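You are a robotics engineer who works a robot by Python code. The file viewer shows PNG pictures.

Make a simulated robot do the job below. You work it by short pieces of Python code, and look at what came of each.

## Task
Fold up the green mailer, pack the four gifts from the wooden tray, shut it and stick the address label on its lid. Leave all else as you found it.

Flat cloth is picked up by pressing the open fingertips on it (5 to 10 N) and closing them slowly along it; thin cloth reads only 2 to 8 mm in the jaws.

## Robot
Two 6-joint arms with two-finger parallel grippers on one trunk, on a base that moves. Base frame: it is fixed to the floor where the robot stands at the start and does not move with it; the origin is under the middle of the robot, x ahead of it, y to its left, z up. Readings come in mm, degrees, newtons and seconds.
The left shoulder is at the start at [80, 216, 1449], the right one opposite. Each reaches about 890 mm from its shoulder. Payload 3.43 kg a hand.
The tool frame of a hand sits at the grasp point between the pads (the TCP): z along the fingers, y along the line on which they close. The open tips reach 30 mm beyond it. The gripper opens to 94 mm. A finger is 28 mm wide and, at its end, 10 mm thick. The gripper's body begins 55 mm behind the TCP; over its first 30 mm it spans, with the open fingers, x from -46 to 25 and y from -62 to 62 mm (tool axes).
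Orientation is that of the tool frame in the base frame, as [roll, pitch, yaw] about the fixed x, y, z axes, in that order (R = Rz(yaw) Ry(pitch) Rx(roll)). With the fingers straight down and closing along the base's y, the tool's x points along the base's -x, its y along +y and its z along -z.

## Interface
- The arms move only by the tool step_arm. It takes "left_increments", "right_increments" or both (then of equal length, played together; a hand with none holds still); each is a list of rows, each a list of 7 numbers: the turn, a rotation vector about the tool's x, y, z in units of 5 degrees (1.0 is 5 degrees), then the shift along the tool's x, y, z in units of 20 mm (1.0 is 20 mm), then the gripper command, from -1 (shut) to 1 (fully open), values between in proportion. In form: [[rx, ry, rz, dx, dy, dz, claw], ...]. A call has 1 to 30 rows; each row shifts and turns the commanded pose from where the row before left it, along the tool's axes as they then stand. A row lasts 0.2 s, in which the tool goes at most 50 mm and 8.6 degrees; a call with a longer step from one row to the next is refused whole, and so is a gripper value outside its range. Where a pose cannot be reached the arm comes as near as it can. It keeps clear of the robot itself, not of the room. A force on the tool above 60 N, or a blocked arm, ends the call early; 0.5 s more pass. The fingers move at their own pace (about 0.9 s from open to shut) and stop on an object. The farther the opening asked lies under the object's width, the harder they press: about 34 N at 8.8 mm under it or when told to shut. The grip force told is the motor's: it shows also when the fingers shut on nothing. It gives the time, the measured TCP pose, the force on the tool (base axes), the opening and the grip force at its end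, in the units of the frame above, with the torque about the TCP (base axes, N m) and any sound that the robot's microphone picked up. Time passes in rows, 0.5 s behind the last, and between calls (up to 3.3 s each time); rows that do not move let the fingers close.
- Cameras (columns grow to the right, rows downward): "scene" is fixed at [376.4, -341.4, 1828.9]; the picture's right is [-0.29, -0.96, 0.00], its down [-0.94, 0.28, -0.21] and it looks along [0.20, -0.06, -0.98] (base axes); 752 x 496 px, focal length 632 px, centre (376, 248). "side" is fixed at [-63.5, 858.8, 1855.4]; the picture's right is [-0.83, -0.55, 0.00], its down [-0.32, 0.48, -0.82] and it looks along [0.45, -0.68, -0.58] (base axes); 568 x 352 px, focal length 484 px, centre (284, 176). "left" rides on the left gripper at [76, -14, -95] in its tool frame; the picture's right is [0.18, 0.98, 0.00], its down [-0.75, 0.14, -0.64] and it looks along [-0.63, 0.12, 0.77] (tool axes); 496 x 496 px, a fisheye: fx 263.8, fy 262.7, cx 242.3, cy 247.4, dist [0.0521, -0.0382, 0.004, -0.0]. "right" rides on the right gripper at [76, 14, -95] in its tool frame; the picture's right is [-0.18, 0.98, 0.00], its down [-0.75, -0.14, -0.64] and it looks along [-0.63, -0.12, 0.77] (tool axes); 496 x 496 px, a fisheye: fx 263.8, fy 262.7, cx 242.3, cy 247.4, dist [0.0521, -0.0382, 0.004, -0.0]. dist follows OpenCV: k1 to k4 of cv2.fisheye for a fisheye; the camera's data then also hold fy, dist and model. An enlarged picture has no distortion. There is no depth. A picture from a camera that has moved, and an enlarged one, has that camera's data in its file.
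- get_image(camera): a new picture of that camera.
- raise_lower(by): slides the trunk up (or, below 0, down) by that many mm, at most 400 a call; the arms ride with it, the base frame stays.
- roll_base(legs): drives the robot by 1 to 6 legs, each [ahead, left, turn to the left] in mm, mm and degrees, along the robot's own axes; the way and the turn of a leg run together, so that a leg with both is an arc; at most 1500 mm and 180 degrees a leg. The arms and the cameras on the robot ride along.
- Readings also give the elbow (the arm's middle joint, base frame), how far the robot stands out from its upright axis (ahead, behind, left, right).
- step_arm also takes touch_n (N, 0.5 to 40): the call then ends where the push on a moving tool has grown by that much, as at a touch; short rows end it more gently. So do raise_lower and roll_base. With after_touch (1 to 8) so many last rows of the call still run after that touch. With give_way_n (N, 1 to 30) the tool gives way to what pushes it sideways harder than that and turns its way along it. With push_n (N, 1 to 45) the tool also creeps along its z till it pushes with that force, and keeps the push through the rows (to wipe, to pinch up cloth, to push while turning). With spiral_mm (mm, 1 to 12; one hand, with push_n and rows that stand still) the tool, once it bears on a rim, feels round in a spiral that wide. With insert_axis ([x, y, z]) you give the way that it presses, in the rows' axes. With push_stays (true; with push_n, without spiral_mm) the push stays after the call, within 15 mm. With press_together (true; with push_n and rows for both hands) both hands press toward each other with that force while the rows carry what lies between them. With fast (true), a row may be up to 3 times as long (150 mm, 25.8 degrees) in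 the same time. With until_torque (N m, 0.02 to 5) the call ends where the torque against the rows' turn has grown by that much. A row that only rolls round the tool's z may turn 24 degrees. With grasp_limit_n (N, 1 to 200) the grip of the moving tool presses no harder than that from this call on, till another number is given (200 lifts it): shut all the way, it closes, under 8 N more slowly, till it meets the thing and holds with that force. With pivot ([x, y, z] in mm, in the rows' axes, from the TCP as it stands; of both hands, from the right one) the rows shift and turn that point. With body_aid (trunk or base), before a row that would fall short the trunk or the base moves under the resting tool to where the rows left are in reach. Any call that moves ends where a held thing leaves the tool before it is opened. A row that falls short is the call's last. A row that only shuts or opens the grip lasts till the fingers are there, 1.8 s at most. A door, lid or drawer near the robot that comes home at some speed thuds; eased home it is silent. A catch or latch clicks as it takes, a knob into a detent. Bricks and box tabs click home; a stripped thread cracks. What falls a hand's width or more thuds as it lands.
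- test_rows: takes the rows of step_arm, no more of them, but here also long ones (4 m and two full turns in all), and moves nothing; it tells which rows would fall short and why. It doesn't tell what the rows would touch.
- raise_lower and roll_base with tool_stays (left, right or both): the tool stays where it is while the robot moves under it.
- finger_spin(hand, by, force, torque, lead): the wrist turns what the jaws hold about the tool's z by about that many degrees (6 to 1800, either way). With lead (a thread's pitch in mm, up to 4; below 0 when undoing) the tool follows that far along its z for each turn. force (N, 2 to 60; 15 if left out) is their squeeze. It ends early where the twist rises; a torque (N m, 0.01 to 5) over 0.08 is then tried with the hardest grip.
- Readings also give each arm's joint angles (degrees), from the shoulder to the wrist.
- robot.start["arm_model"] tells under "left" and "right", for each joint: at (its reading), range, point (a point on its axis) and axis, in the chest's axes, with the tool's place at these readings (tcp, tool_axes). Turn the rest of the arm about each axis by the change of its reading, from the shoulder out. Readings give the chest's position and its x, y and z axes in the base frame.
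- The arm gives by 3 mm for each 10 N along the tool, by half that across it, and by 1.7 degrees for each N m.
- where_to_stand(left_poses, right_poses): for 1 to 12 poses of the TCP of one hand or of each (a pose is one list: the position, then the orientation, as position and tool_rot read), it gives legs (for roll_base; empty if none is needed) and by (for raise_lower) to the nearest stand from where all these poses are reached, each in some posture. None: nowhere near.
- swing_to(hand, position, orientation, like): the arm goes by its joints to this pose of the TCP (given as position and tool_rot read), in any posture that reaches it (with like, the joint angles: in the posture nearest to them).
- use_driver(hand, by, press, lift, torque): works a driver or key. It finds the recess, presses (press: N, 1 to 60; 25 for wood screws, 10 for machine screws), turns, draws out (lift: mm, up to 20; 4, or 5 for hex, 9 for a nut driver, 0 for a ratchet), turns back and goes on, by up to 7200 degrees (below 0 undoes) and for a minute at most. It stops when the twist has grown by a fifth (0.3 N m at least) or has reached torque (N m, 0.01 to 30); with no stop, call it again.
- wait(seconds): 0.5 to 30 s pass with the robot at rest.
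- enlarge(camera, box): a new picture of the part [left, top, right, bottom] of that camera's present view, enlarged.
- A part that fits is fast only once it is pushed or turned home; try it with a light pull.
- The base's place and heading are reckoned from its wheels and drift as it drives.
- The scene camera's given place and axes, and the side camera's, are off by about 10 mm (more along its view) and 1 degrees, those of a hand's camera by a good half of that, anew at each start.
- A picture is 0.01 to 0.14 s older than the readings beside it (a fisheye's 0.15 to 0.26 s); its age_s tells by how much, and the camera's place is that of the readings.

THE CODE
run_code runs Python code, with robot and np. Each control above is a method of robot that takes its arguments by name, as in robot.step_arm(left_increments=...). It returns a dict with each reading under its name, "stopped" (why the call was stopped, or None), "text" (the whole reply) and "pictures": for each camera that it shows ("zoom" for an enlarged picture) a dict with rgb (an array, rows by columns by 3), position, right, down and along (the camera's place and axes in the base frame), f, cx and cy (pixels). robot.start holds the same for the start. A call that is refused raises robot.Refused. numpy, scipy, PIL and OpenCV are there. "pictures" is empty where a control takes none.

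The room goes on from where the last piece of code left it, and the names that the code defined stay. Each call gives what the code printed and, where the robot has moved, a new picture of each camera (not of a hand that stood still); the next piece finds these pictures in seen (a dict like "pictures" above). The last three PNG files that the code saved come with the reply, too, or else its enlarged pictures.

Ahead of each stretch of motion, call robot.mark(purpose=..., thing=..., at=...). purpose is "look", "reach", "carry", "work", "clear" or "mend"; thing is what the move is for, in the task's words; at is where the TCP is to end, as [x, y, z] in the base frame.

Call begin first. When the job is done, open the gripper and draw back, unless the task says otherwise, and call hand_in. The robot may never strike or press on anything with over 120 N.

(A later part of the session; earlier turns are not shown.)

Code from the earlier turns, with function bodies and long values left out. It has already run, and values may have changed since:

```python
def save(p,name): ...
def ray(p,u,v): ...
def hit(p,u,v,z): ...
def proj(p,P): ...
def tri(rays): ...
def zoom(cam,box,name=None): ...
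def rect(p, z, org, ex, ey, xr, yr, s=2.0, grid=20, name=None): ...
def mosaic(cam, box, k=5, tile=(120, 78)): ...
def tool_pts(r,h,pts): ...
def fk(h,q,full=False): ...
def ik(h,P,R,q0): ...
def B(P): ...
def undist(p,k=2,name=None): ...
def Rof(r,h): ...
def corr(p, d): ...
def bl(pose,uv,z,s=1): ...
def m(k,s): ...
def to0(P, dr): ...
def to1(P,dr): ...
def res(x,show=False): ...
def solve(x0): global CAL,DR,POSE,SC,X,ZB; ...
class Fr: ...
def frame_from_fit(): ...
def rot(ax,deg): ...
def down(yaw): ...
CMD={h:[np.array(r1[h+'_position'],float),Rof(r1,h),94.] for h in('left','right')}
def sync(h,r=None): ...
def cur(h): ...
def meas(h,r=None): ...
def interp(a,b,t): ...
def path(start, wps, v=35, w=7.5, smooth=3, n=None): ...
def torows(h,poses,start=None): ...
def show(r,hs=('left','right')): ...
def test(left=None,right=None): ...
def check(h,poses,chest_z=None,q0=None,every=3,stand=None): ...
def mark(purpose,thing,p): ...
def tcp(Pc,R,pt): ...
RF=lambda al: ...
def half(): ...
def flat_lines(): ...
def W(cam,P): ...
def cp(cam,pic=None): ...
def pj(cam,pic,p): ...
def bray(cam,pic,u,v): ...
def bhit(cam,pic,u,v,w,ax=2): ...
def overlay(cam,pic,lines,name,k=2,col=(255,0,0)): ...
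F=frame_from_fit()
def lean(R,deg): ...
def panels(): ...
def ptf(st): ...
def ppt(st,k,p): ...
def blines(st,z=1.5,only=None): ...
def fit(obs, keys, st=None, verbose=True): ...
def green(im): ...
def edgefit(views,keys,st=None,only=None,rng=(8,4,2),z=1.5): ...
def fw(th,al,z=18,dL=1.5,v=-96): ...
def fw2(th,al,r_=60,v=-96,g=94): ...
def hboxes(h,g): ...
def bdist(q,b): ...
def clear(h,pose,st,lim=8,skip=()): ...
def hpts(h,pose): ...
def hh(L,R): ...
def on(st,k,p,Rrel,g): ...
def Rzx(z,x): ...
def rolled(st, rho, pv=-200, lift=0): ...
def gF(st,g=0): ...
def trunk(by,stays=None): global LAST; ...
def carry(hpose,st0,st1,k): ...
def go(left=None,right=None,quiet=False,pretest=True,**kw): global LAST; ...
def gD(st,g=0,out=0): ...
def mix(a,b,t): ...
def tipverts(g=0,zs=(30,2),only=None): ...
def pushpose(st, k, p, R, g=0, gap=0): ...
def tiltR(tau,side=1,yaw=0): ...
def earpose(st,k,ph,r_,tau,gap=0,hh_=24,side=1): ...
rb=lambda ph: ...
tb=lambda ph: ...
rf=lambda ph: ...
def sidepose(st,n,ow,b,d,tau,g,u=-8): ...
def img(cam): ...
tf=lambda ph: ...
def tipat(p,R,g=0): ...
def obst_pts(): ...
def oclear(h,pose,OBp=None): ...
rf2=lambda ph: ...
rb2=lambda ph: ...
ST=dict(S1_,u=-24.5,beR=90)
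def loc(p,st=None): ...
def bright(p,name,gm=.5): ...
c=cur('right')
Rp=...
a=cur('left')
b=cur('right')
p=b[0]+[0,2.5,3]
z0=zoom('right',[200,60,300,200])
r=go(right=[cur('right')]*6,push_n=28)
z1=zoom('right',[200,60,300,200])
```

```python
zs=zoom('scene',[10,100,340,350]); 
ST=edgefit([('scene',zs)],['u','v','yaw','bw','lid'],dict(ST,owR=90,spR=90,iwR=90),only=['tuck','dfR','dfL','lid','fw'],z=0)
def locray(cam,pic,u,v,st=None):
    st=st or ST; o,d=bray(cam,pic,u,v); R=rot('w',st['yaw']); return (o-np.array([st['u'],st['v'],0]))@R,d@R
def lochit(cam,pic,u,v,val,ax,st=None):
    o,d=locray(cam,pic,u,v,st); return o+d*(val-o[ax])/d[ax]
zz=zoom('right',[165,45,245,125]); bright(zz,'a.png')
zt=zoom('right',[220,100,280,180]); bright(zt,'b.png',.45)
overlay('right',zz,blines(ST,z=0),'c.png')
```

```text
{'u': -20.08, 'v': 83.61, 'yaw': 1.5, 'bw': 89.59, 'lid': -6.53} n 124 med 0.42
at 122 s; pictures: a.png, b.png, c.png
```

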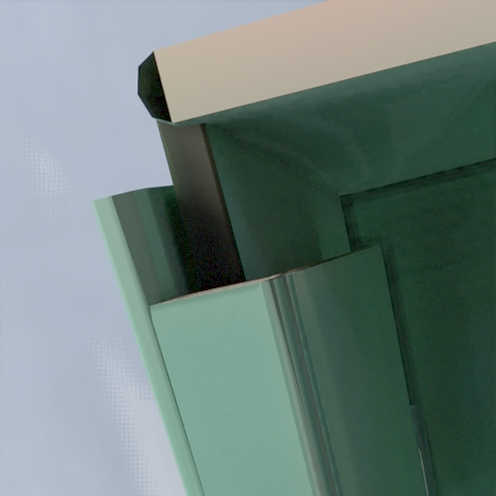

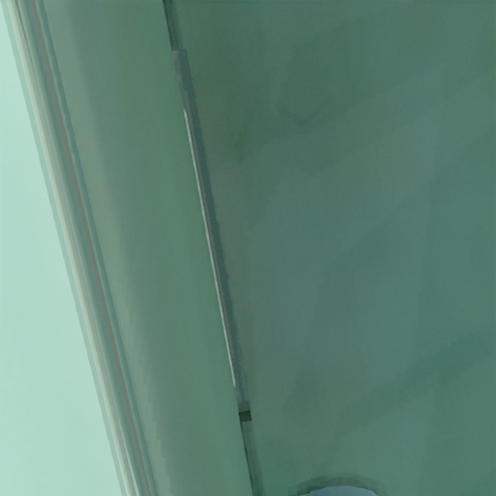

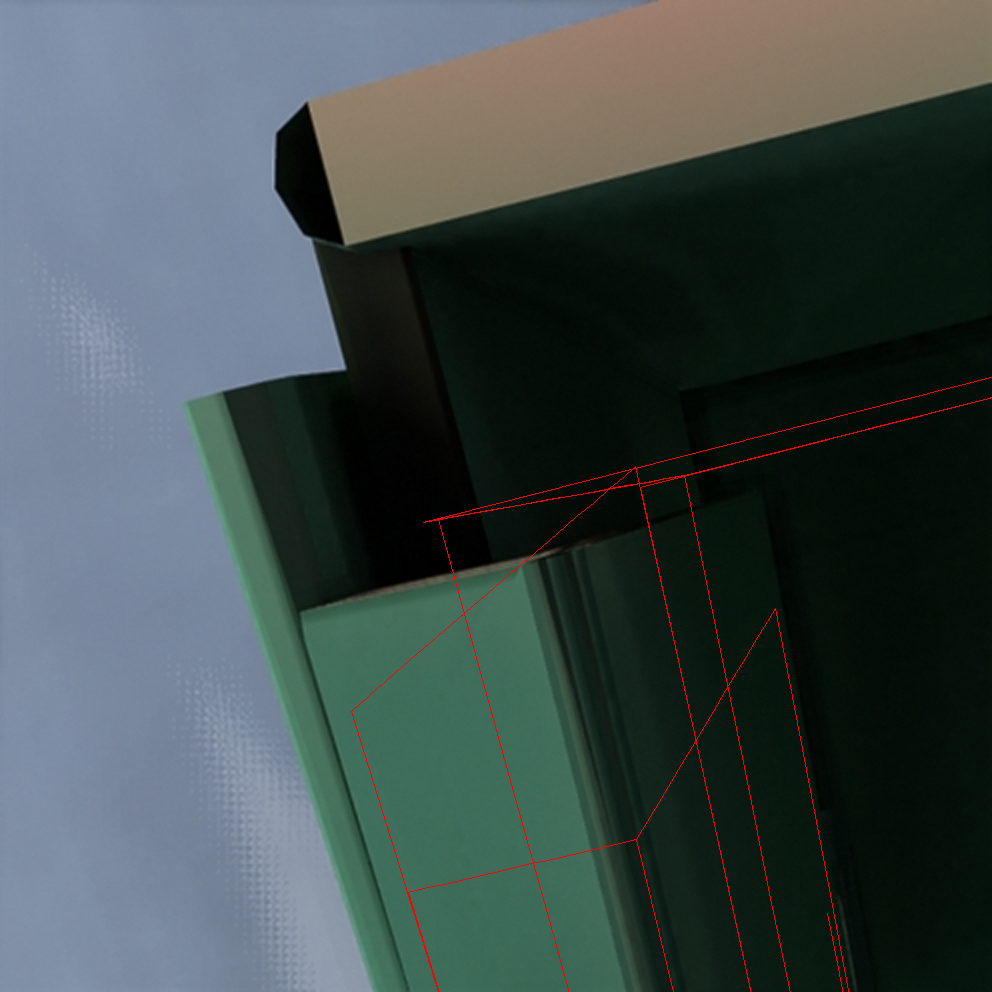

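```python
ST=dict(ST,u=-25,bw=86.5,lid=-3)
PL=img('left'); 
print(pj('left',PL,[ppt(ST,'base',[u,-119.4,1.5]) for u in(-59,-26,26,59)]))
print(pj('left',PL,[ppt(ST,'base',[u,-119.4,80]) for u in(-78,78)]))
bright(PL,'a.png')
bright(zoom('left',[0,110,60,250]),'b.png',.4)
PR=img('right'); print(pj('right',PR,[ppt(ST,'base',[u,100,10]) for u in(-59,-26,26,59)]))
bright(zoom('side',[215,205,300,270]),'c.png',.6)
```

```text
[[-42.5 106.1]
 [-37.6 141.1]
 [-24.9 191.9]
 [-14.9 220.2]]
[[-111.2  126.4]
 [ -50.6  291.3]]
[[538.8 114.4]
 [532.7 153.6]
 [516.9 209.1]
 [505.  239.1]]
at 122 s; pictures: a.png, b.png, c.png
```

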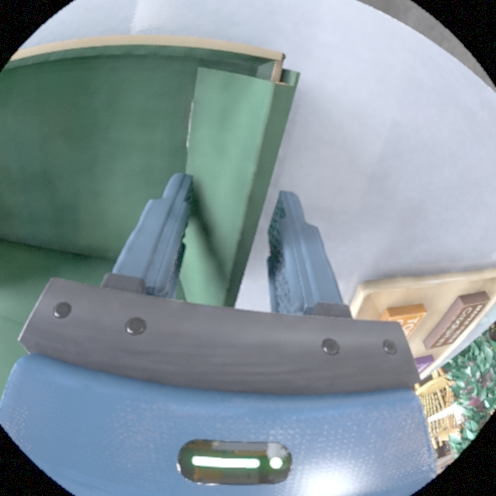

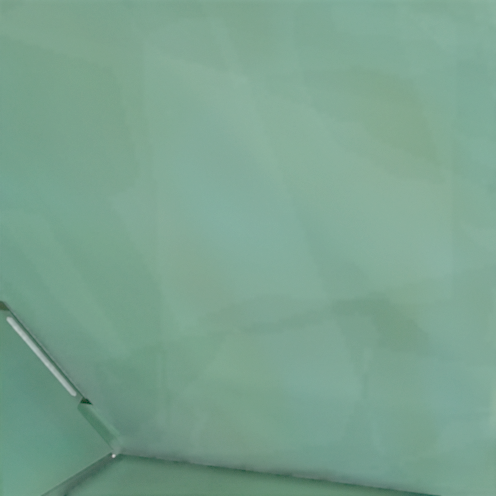

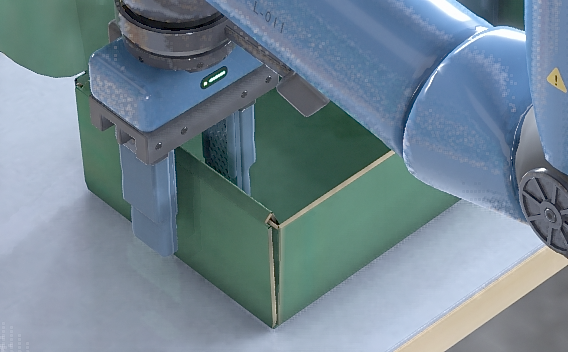

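```python
zq=zoom('left',[0,200,16,270]); bright(zq,'a.png',.5)
print({k:v for k,v in zq.items() if k!='rgb'})
overlay('left',dict(zq,rgb=(255*(zq['rgb']/255.)**.5).astype(np.uint8)),blines(ST,z=-1.5),'b.png')
bright(zoom('side',[243,235,273,258]),'c.png',.7)
```

```text
{'position': array([573.2,  13.5, 958. ]), 'right': array([0., 1., 0.]), 'down': array([ 0.8, -0. ,  0.6]), 'along': array([ 0.6, -0. , -0.8]), 'f': 1337.1, 'cx': 1855.6, 'cy': 336.9, 'age_s': 0.187}
at 122 s; pictures: a.png, b.png, c.png
```

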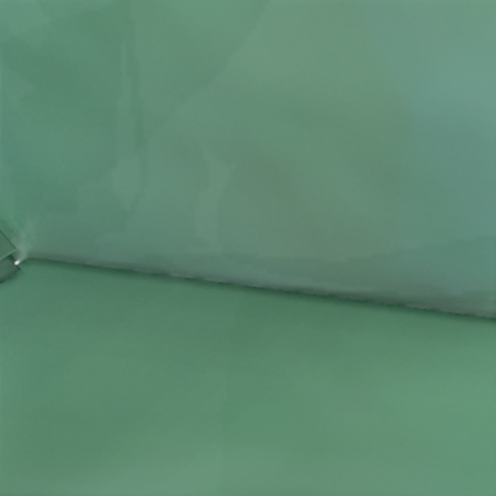

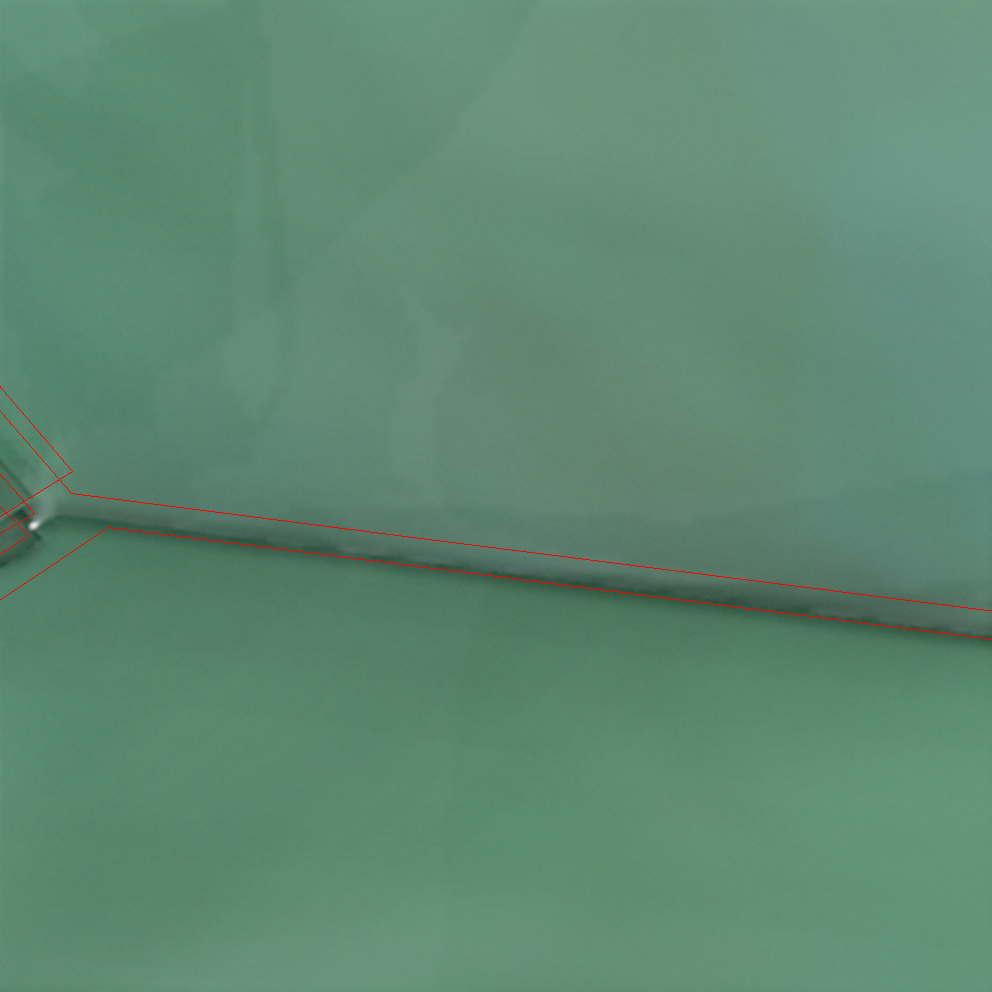

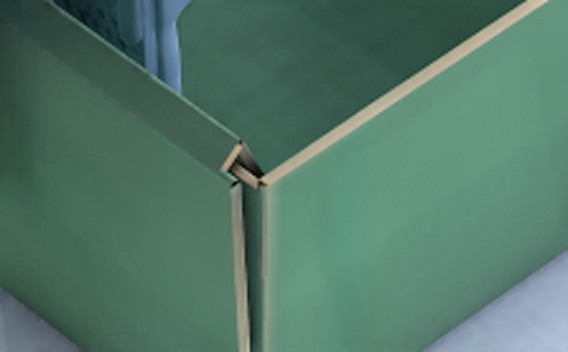

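```python
zq=zoom('left',[0,165,4,275]); bright(zq,'a.png',.5)
zq2=zoom('left',[0,185,4,255]); bright(zq2,'b.png',.5)
print(zq['f'],zq2['f'])
```

```text
826.8 1319.9
at 122 s; pictures: a.png, b.png
```

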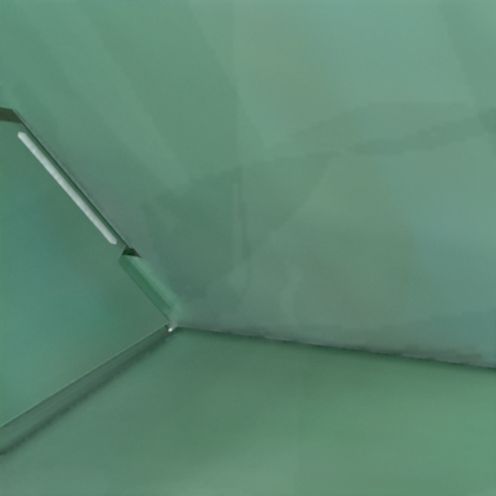

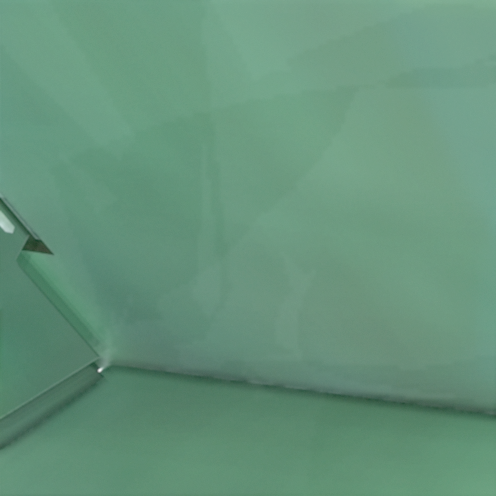

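```python
sync('right'); CMD['right'][2]=0; b=cur('right')
RB=rot('w',ST['yaw'])@rot('v',-24)@down(0)
def palm(v,w,g,u=-29):
    return (tcp(loc([u,0,w])+rot('w',ST['yaw'])@np.array([0,v,0.]),RB,[25,0,-55]),RB,g)
vR=float((b[0]-np.array([ST['u'],ST['v'],0]))@rot('w',ST['yaw'])[:,1]); print(vR)
P1=palm(vR+2.5,90,22); print(P1[0],clear('right',palm(vR,81,13),dict(ST,fw=86),lim=4))
Rp=[(b[0]+[0,1,0],b[1],22)]*2+path((b[0]+[0,2,0],b[1],22),[P1],v=10,w=6,smooth=2)
mark('mend','green mailer',P1[0])
r=go(right=Rp,quiet=True)
r=go(right=[palm(vR+1,90,0)]+[palm(vR,90,0)]*3,grasp_limit_n=14)
zq=zoom('left',[0,165,4,275]); bright(zq,'a.png',.5)
```

```text
-123.78466158204104
[ -5.6 -37.2  49.9] ['feR/F+ 4', 'beR/f+ 4', 'beR/F+ 4', 'owR/f- 4', 'owR/F- 4', 'owR/body 1', 'spR/F+ 0', 'spR/F- 4', 'spR/body 1', 'iwR/f+ 0', 'iwR/F+ 0', 'iwR/body 1']
left P [-34.2 202.7  61.4] err [0.9 0.4 1.5] ang 0.1 F [-0.2 -0.3 -0.9] T [-2.  2.  3.] open 43.6 0.1 q [ -1 -10 103   0 -94   2]
right P [ -5.5 -39.2  41.6] err [ 0.1  0.6 -8.3] ang 0.4 F [-1.7  0.7  7.3] T [22. 22. 37.] open 14.5 12.2 q [-37  -8  94 -15 -67  38]
  t 127.3 chest z 1447.4 stopped: None ["right joints allow a turn about the tool's z of: [130.0, -210.0]"]
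at 127 s; pictures: scene, right, side, a.png
```

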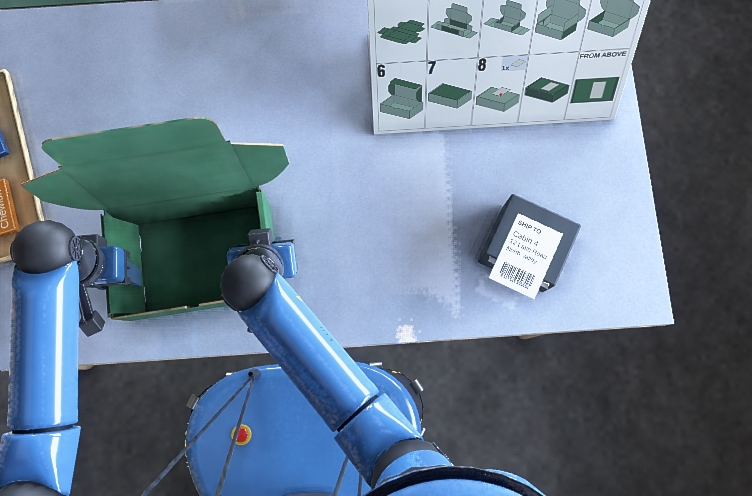

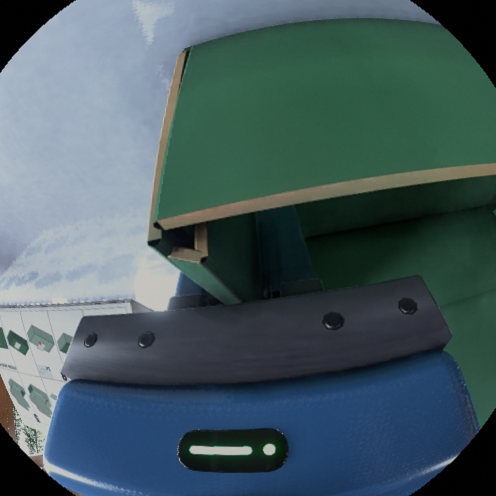

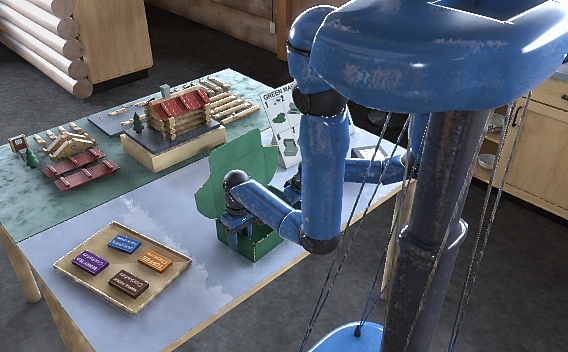

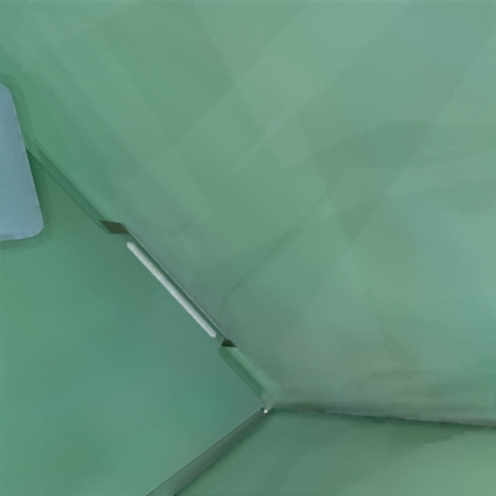

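```python
sync('right'); CMD['right'][0]=CMD['right'][0]-np.array([0,0,2.6]); CMD['right'][1]=F.R(RB)
b=cur('right')
mark('mend','green mailer',b[0]+[0,0,4])
r=go(right=[(b[0]+[0,0,2],b[1],0)]+[(b[0]+[0,0,4],b[1],0)]*4)
zq=zoom('left',[0,165,4,275]); bright(zq,'a.png',.5)
bright(zoom('right',[130,180,290,340]),'b.png',.7)
```

```text
left P [-33.8 202.9  61.3] err [1.3 0.6 1.4] ang 0.1 F [ 0.3 -0.1  0.2] T [-2. -3.  0.] open 43.6 0.1 q [ -1 -10 103   0 -94   2]
right P [ -4.6 -40.3  43.8] err [ 0.9 -1.1  0.8] ang 0.1 F [-0.8  0.5 -1. ] T [ 4. -4.  7.] open 13.2 13.4 q [-37  -8  95 -15 -68  39]
  t 128.4 chest z 1447.8 stopped: None ["right joints allow a turn about the tool's z of: [130.0, -210.0]"]
at 128 s; pictures: scene, side, a.png, b.png
```

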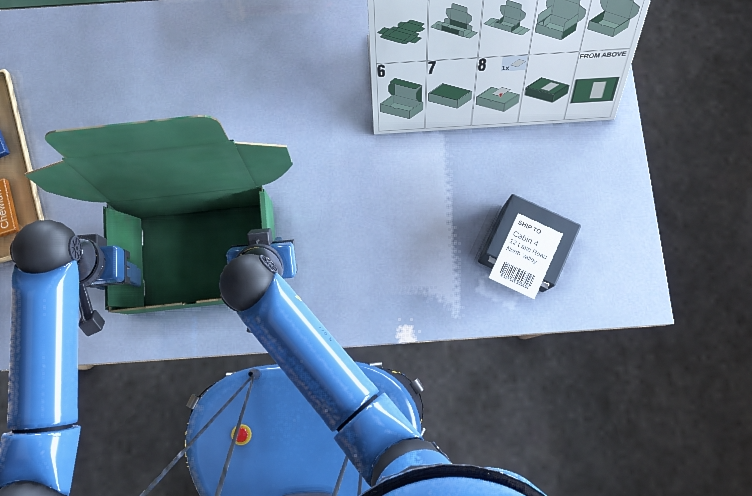

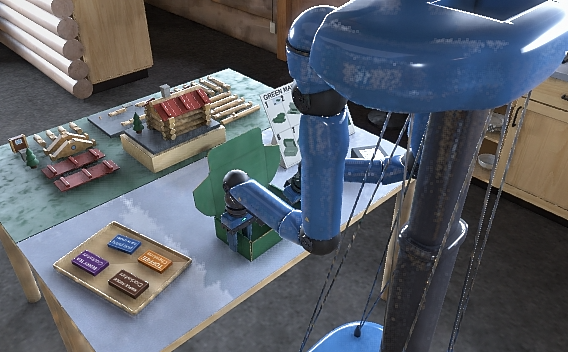

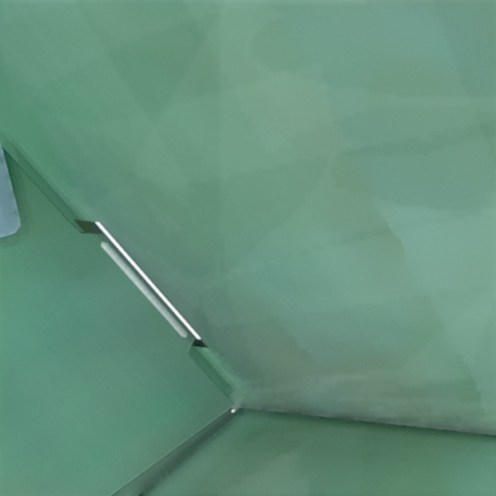

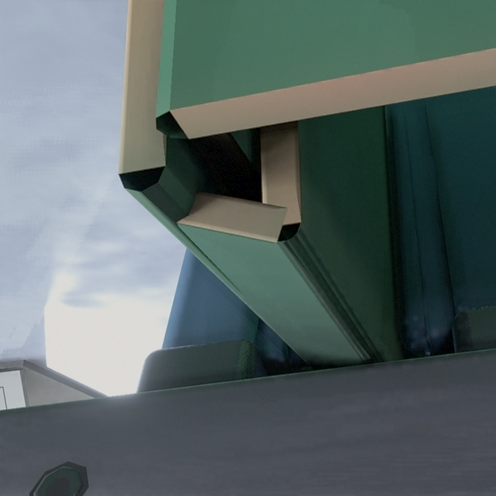

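```python
b=cur('right')
Rp=[(b[0]-[0,0,d],b[1],0) for d in np.arange(2,17,2)]
mark('work','green mailer',b[0]-[0,0,5])
r=go(right=Rp,touch_n=32)
print([l for l in r['text'].split('\n') if 'sound' in l or 'click' in l])
zq=zoom('left',[0,165,4,275]); bright(zq,'a.png',.5)
bright(zoom('right',[130,180,290,340]),'b.png',.7)
```

```text
left P [-36.6 202.2  62.4] err [-1.5 -0.   2.5] ang 0.2 F [ 0.8 -0.2  0.6] T [-2. -3.  0.] open 43.6 0.7 q [ -1 -10 103   0 -94   2]
right P [ -4.8 -38.8  38.7] err [ 0.6  0.3 11.7] ang 0.1 F [-3.8 -4.9 29.3] T [-13.  42.   5.] open 13.5 14.2 q [-37  -7  93 -15 -67  39]
  t 130.4 chest z 1447.5 stopped: None ["right joints allow a turn about the tool's z of: [130.0, -210.0]"]
[]
at 131 s; pictures: scene, right, side, a.png, b.png
```

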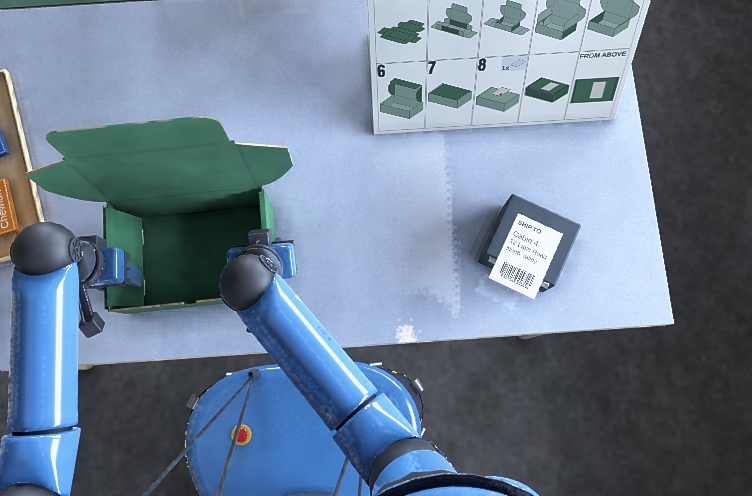

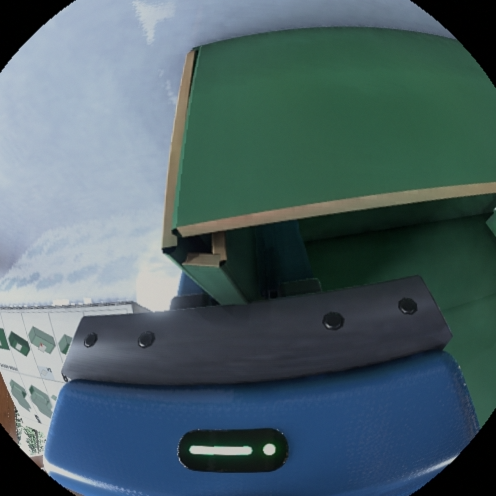

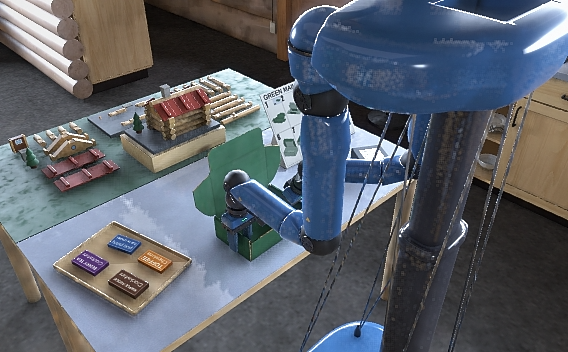

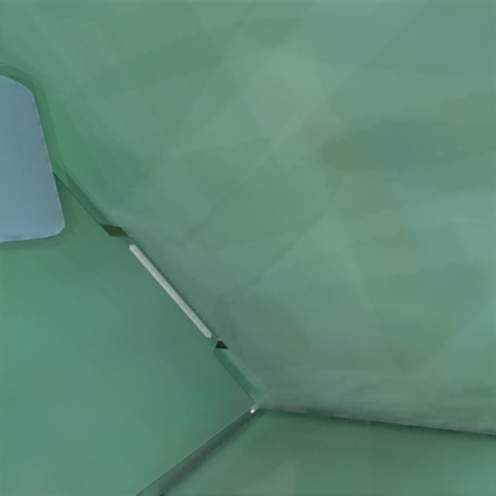

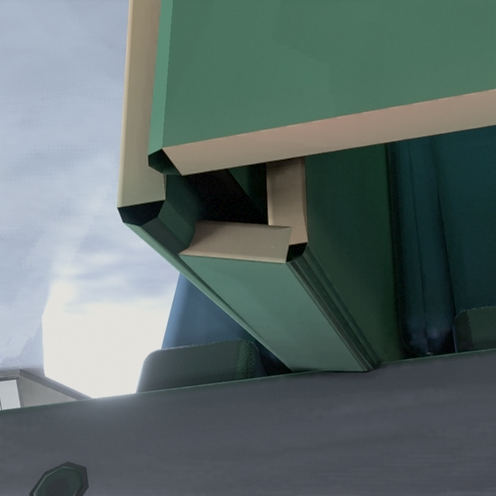

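```python
b=cur('right')
Rp=[(b[0]+[0,-1.5,0],b[1],0)]*3+[(b[0]+[0,-2,-d],b[1],0) for d in (1.5,3,4,4,4)]
mark('work','green mailer',meas('right')[0]-[0,0,2])
r=go(right=Rp,grasp_limit_n=22)
print([l for l in r['text'].split('\n') if 'sound' in l or 'click' in l])
zq=zoom('left',[0,165,4,275]); bright(zq,'a.png',.5)
bright(zoom('right',[130,180,290,340]),'b.png',.7)
```

```text
left P [-36.9 202.7  62.3] err [-1.8  0.4  2.4] ang 0.2 F [ 1.1 -1.3  0.4] T [ 1. -2. -2.] open 43.6 0.0 q [ -1 -10 103   0 -94   2]
right P [ -4.4 -39.9  38.6] err [ 1.1  1.2 15.6] ang 0.3 F [-4.6 -0.9 37. ] T [-10.  58.   6.] open 13.5 19.8 q [-37  -7  93 -14 -67  39]
  t 133.1 chest z 1448.9 stopped: None ["right joints allow a turn about the tool's z of: [130.0, -210.0]", 'heard: click, click, click, click, click, click, click, click']
['heard: click, click, click, click, click, click, click, click']
at 133 s; pictures: scene, side, a.png, b.png
```

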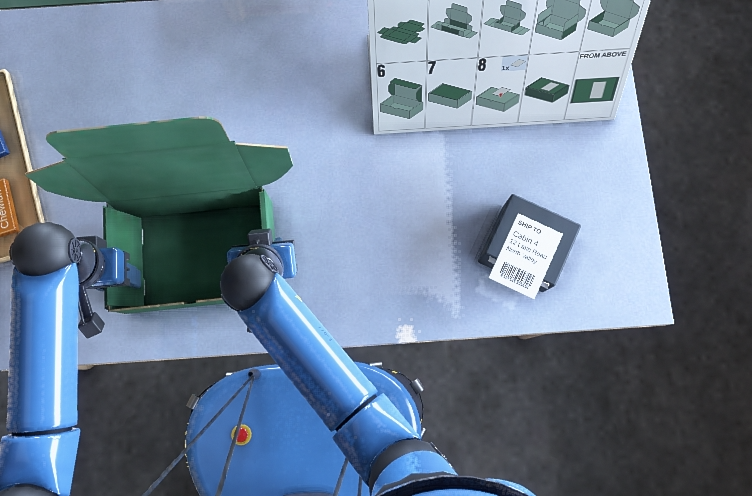

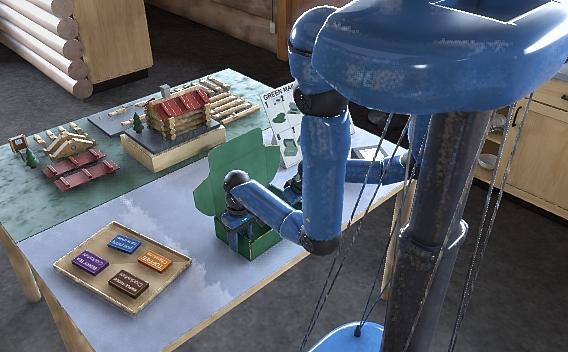

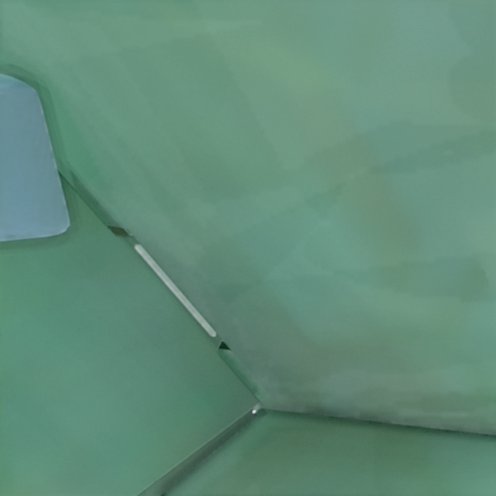

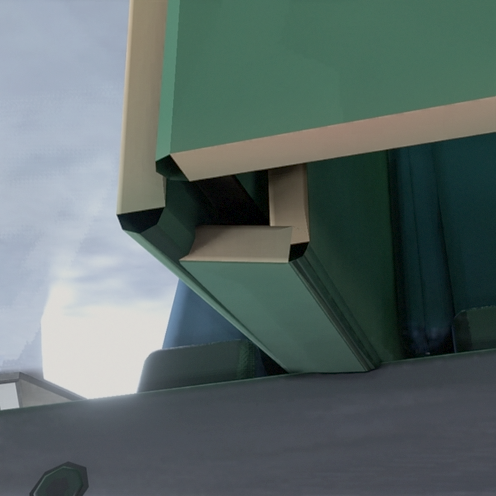

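```python
b=cur('right')
r=go(right=[(b[0],b[1],24)]*5)
zq=zoom('left',[0,165,4,275]); bright(zq,'a.png',.5)
bright(zoom('right',[130,180,290,340]),'b.png',.7)
```

```text
left P [-33.9 202.7  62.7] err [1.2 0.4 2.8] ang 0.2 F [ 1.1 -0.3  0.6] T [-6.  2. -3.] open 43.6 0.5 q [ -1 -10 103   0 -94   2]
right P [ -3.1 -38.8  39.6] err [ 2.4  2.3 16.6] ang 0.6 F [0.7 1.1 2.7] T [-2. 13.  0.] open 24.3 0.1 q [-37  -7  94 -14 -68  38]
  t 135.5 chest z 1447.4 stopped: None ["right joints allow a turn about the tool's z of: [130.0, -210.0]", 'heard: click, click']
at 136 s; pictures: scene, right, side, a.png, b.png
```

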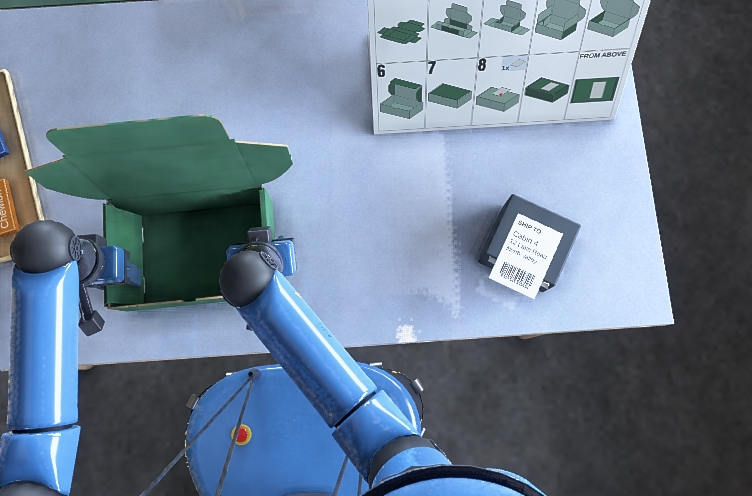

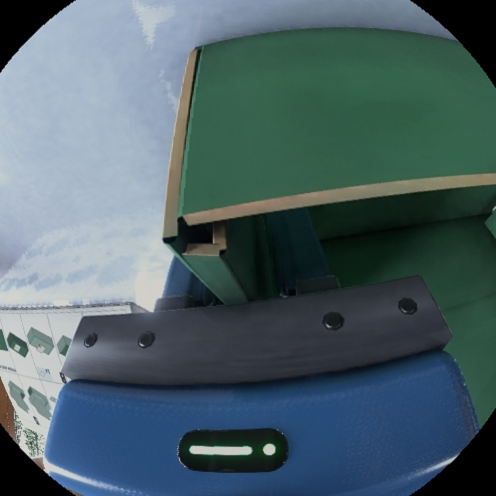

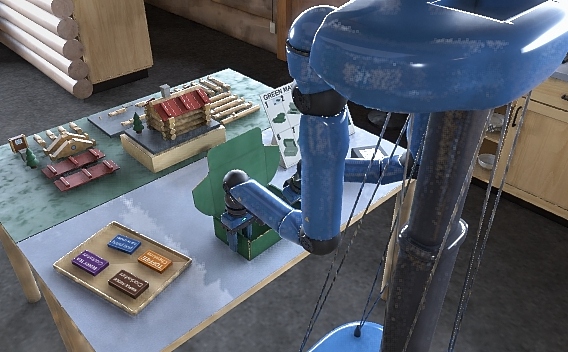

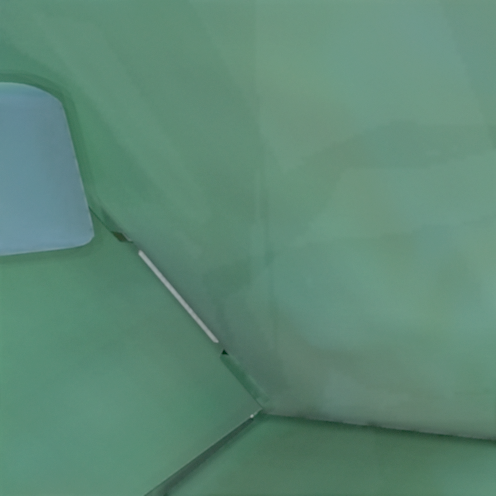

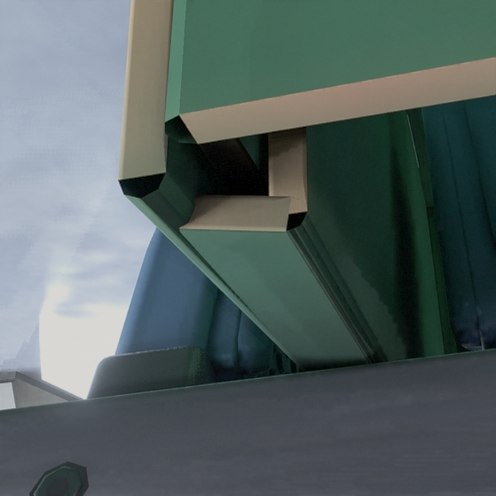

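```python
sync('right'); b=cur('right')
Rp=[(b[0]-[0,0,d],b[1],24) for d in np.arange(2,17,2)]
mark('work','green mailer',b[0]-[0,0,2])
r=go(right=Rp,touch_n=36)
zq=zoom('left',[0,165,4,275]); bright(zq,'a.png',.5)
bright(zoom('right',[130,180,290,340]),'b.png',.7)
```

```text
left P [-34.2 202.7  62.7] err [0.9 0.4 2.8] ang 0.2 F [-0.5  0.4 -0.1] T [ 3. -3.  0.] open 43.6 0.0 q [ -1 -10 103   0 -94   2]
right P [ -0.5 -37.4  37.9] err [0. 0. 0.] ang 0.0 F [2.9 0.2 6.2] T [ 4. 42.  3.] open 24.3 0.0 q [-36  -6  93 -13 -68  37]
  t 136.7 chest z 1448.0 stopped: stopped in row 3 (right hand): the force on the tool changed by as much as was asked; the commanded pose now lies on the row's line, as far along as the tool got ["right joints allow a turn about the tool's z of: [130.0, -210.0]", 'heard: click, click', "stopped in row 3 (right hand): the force on the tool changed by as much as was asked; the commanded pose now lies on the row's line, as far along as the tool got"]
at 137 s; pictures: scene, side, a.png, b.png
```

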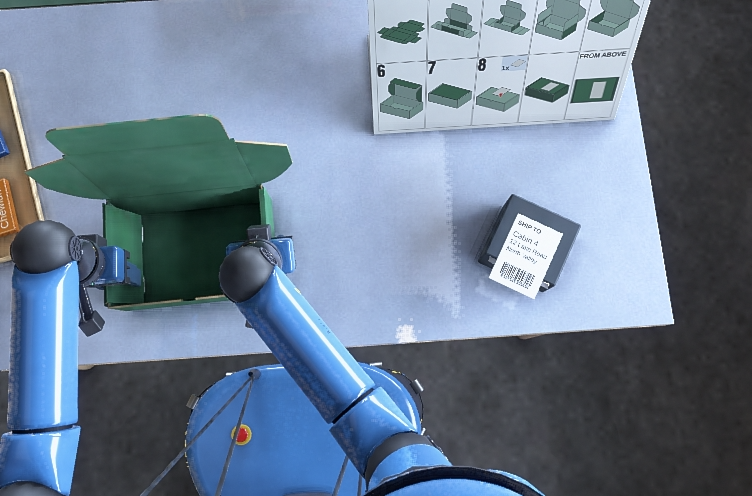

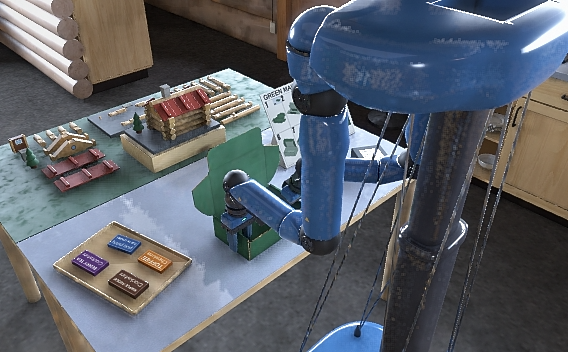

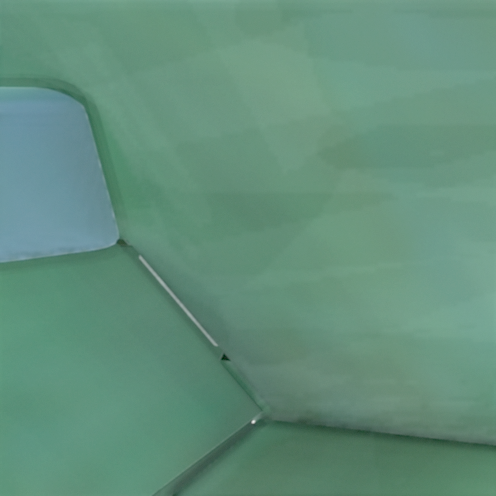

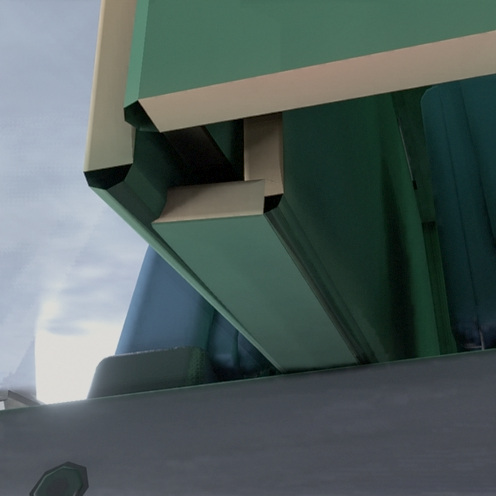

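```python
PL=img('left'); zs=zoom('scene',[85,170,305,330]); 
ST=dict(ST,u=-2,v=85,yaw=2,owR=90,spR=90,iwR=90,bw=88,fw=85)
overlay('scene',dict(zs,rgb=(255*(zs['rgb']/255.)**.6).astype(np.uint8)),blines(ST,z=0),'a.png'); overlay('left',dict(PL,rgb=(255*(PL['rgb']/255.)**.6).astype(np.uint8)),blines(ST,z=0),'b.png')
```

```text
at 137 s; pictures: a.png, b.png
```

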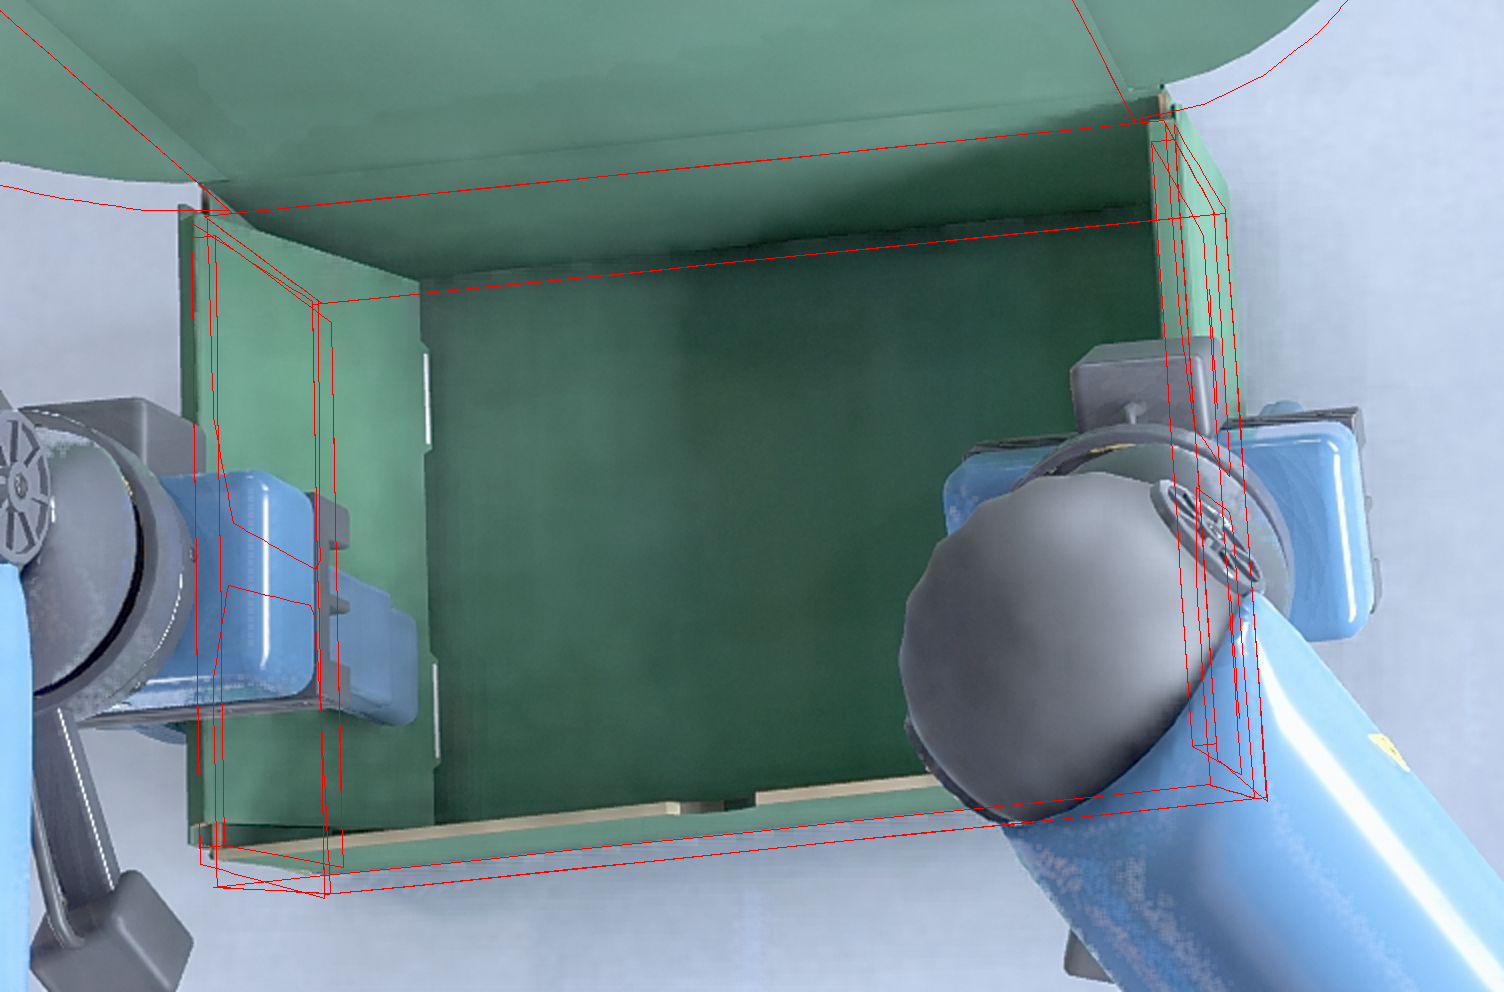

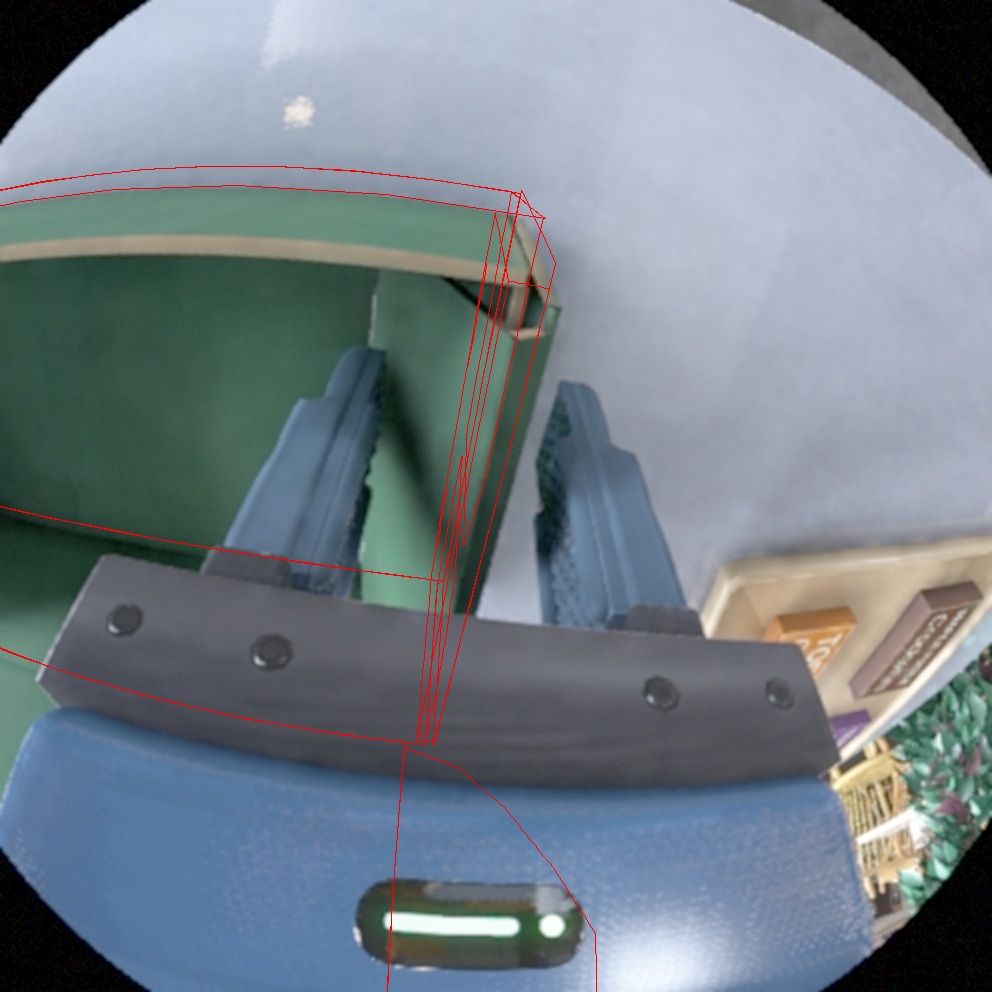

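```python
h2=lambda p:(p[0]/2,p[1]/2)
ST=fit([('scene',zs,'owL',(82,203,0),h2((186,205))),('scene',zs,'owL',(-82,203,0),h2((195,843))),('scene',zs,'owR',(82,-203,0),h2((1175,105))),('scene',zs,'fw',(-158,0,0),h2((718,803))),('scene',zs,'fw',(-158,122.3,0),h2((214,855))),('scene',zs,'bw',(158,122.3,0),h2((203,185))),('scene',zs,'bw',(158,-122.3,0),h2((1164,90))),('left',PL,'fw',(-81.1,122.3,0),h2((510,215))),('left',PL,'fw',(-158,122.3,0),h2((530,277)))],['u','v','yaw','fw','bw','owL'],ST)
RB=rot('w',ST['yaw'])@rot('v',-24)@down(0)
sync('left'); a=cur('left'); print('left local',(a[0]-np.array([ST['u'],ST['v'],0]))@rot('w',ST['yaw']))
P1=palm(119.5,90,30,u=-40); print(P1[0],clear('left',palm(122,81,13,u=-40),ST,lim=4))
Lp=path(a,[P1],v=10,w=6,smooth=2)
b=cur('right')
Wp=(np.array([-45,-150,170.]),rot('v',-12)@down(0),40)
Rp=path(b,[(b[0]+[0,0,3],b[1],36,6),(b[0]+[-12,0,80],b[1],36),Wp],v=28,smooth=2)
for p in Rp: print(np.round(p[0]),clear('right',p,ST,lim=4))
test(Lp,Rp)
```

```text
{'u': 3.5, 'v': 84.9, 'yaw': 2.0, 'fw': 87.0, 'bw': 86.0, 'owL': 88.8} res mm [0.7 0.3 0.3 1.4 0.4 0.5 0.2 1.6 0.6]
left local [-33.7 119.   62.7]
[  4.7 204.5  49.9] ['owL/f+ 1', 'owL/F+ 0', 'owL/body 0', 'spL/F+ 0', 'spL/F- 4', 'spL/body 0', 'iwL/f- 2', 'iwL/F- 3', 'iwL/body 0']
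[ -1. -37.  46.] []
[ -5. -37.  67.] []
[ -9. -37.  94.] []
[-14. -45. 116.] []
[-20. -65. 131.] []
[-27. -89. 142.] []
[ -34. -114.  153.] []
[ -41. -138.  164.] []
[ -45. -150.  170.] []
9 rows; every row is in reach
at 137 s; pictures: scene, side
```

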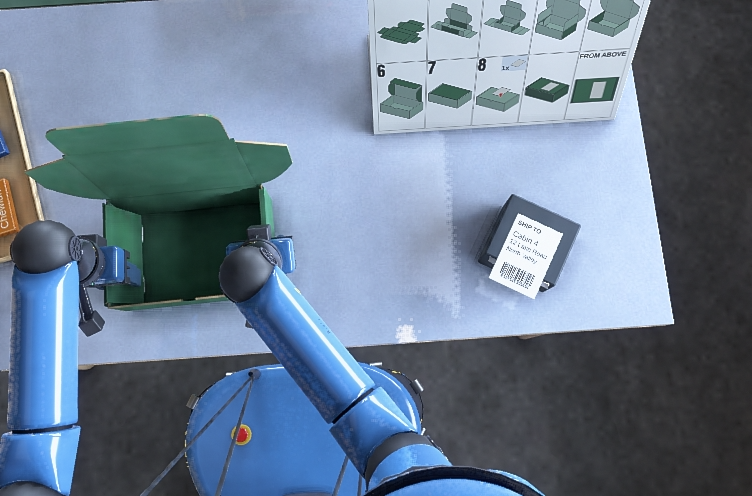

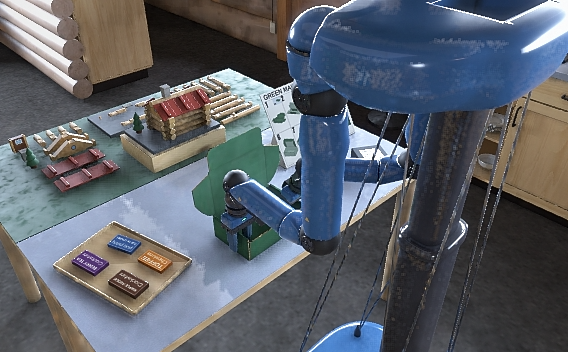

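```python
b=cur('right')
mark('work','green mailer',P1[0])
r=go(right=[(b[0]+[0,-1,0],b[1],0)]*3,grasp_limit_n=12,quiet=True)
P1=palm(119.5,91,30,u=-45)
Lp=path(a,[P1],v=10,w=6,smooth=2)+[palm(121,91,0,u=-45)]+[palm(122.3,91,0,u=-45)]*5
r=go(Lp,grasp_limit_n=17)
bright(zoom('left',[190,170,350,330]),'b.png',.7)
```

```text
left P [ -1.8 205.7  47.9] err [-1.4 -1.4 -3. ] ang 0.2 F [-0.2 -4.2  0. ] T [6. 4. 0.] open 12.9 16.1 q [ -1 -17 104  -1 -63   3]
right P [  0.7 -37.5  38.9] err [1.3 0.9 1. ] ang 0.4 F [0.6 2.7 8.5] T [-6. 45.  1.] open 13.7 9.9 q [-36  -6  93 -13 -68  38]
  t 140.4 chest z 1448.2 stopped: None ["left joints allow a turn about the tool's z of: [170.0, -170.0]"]
at 140 s; pictures: scene, right, left, side, b.png
```

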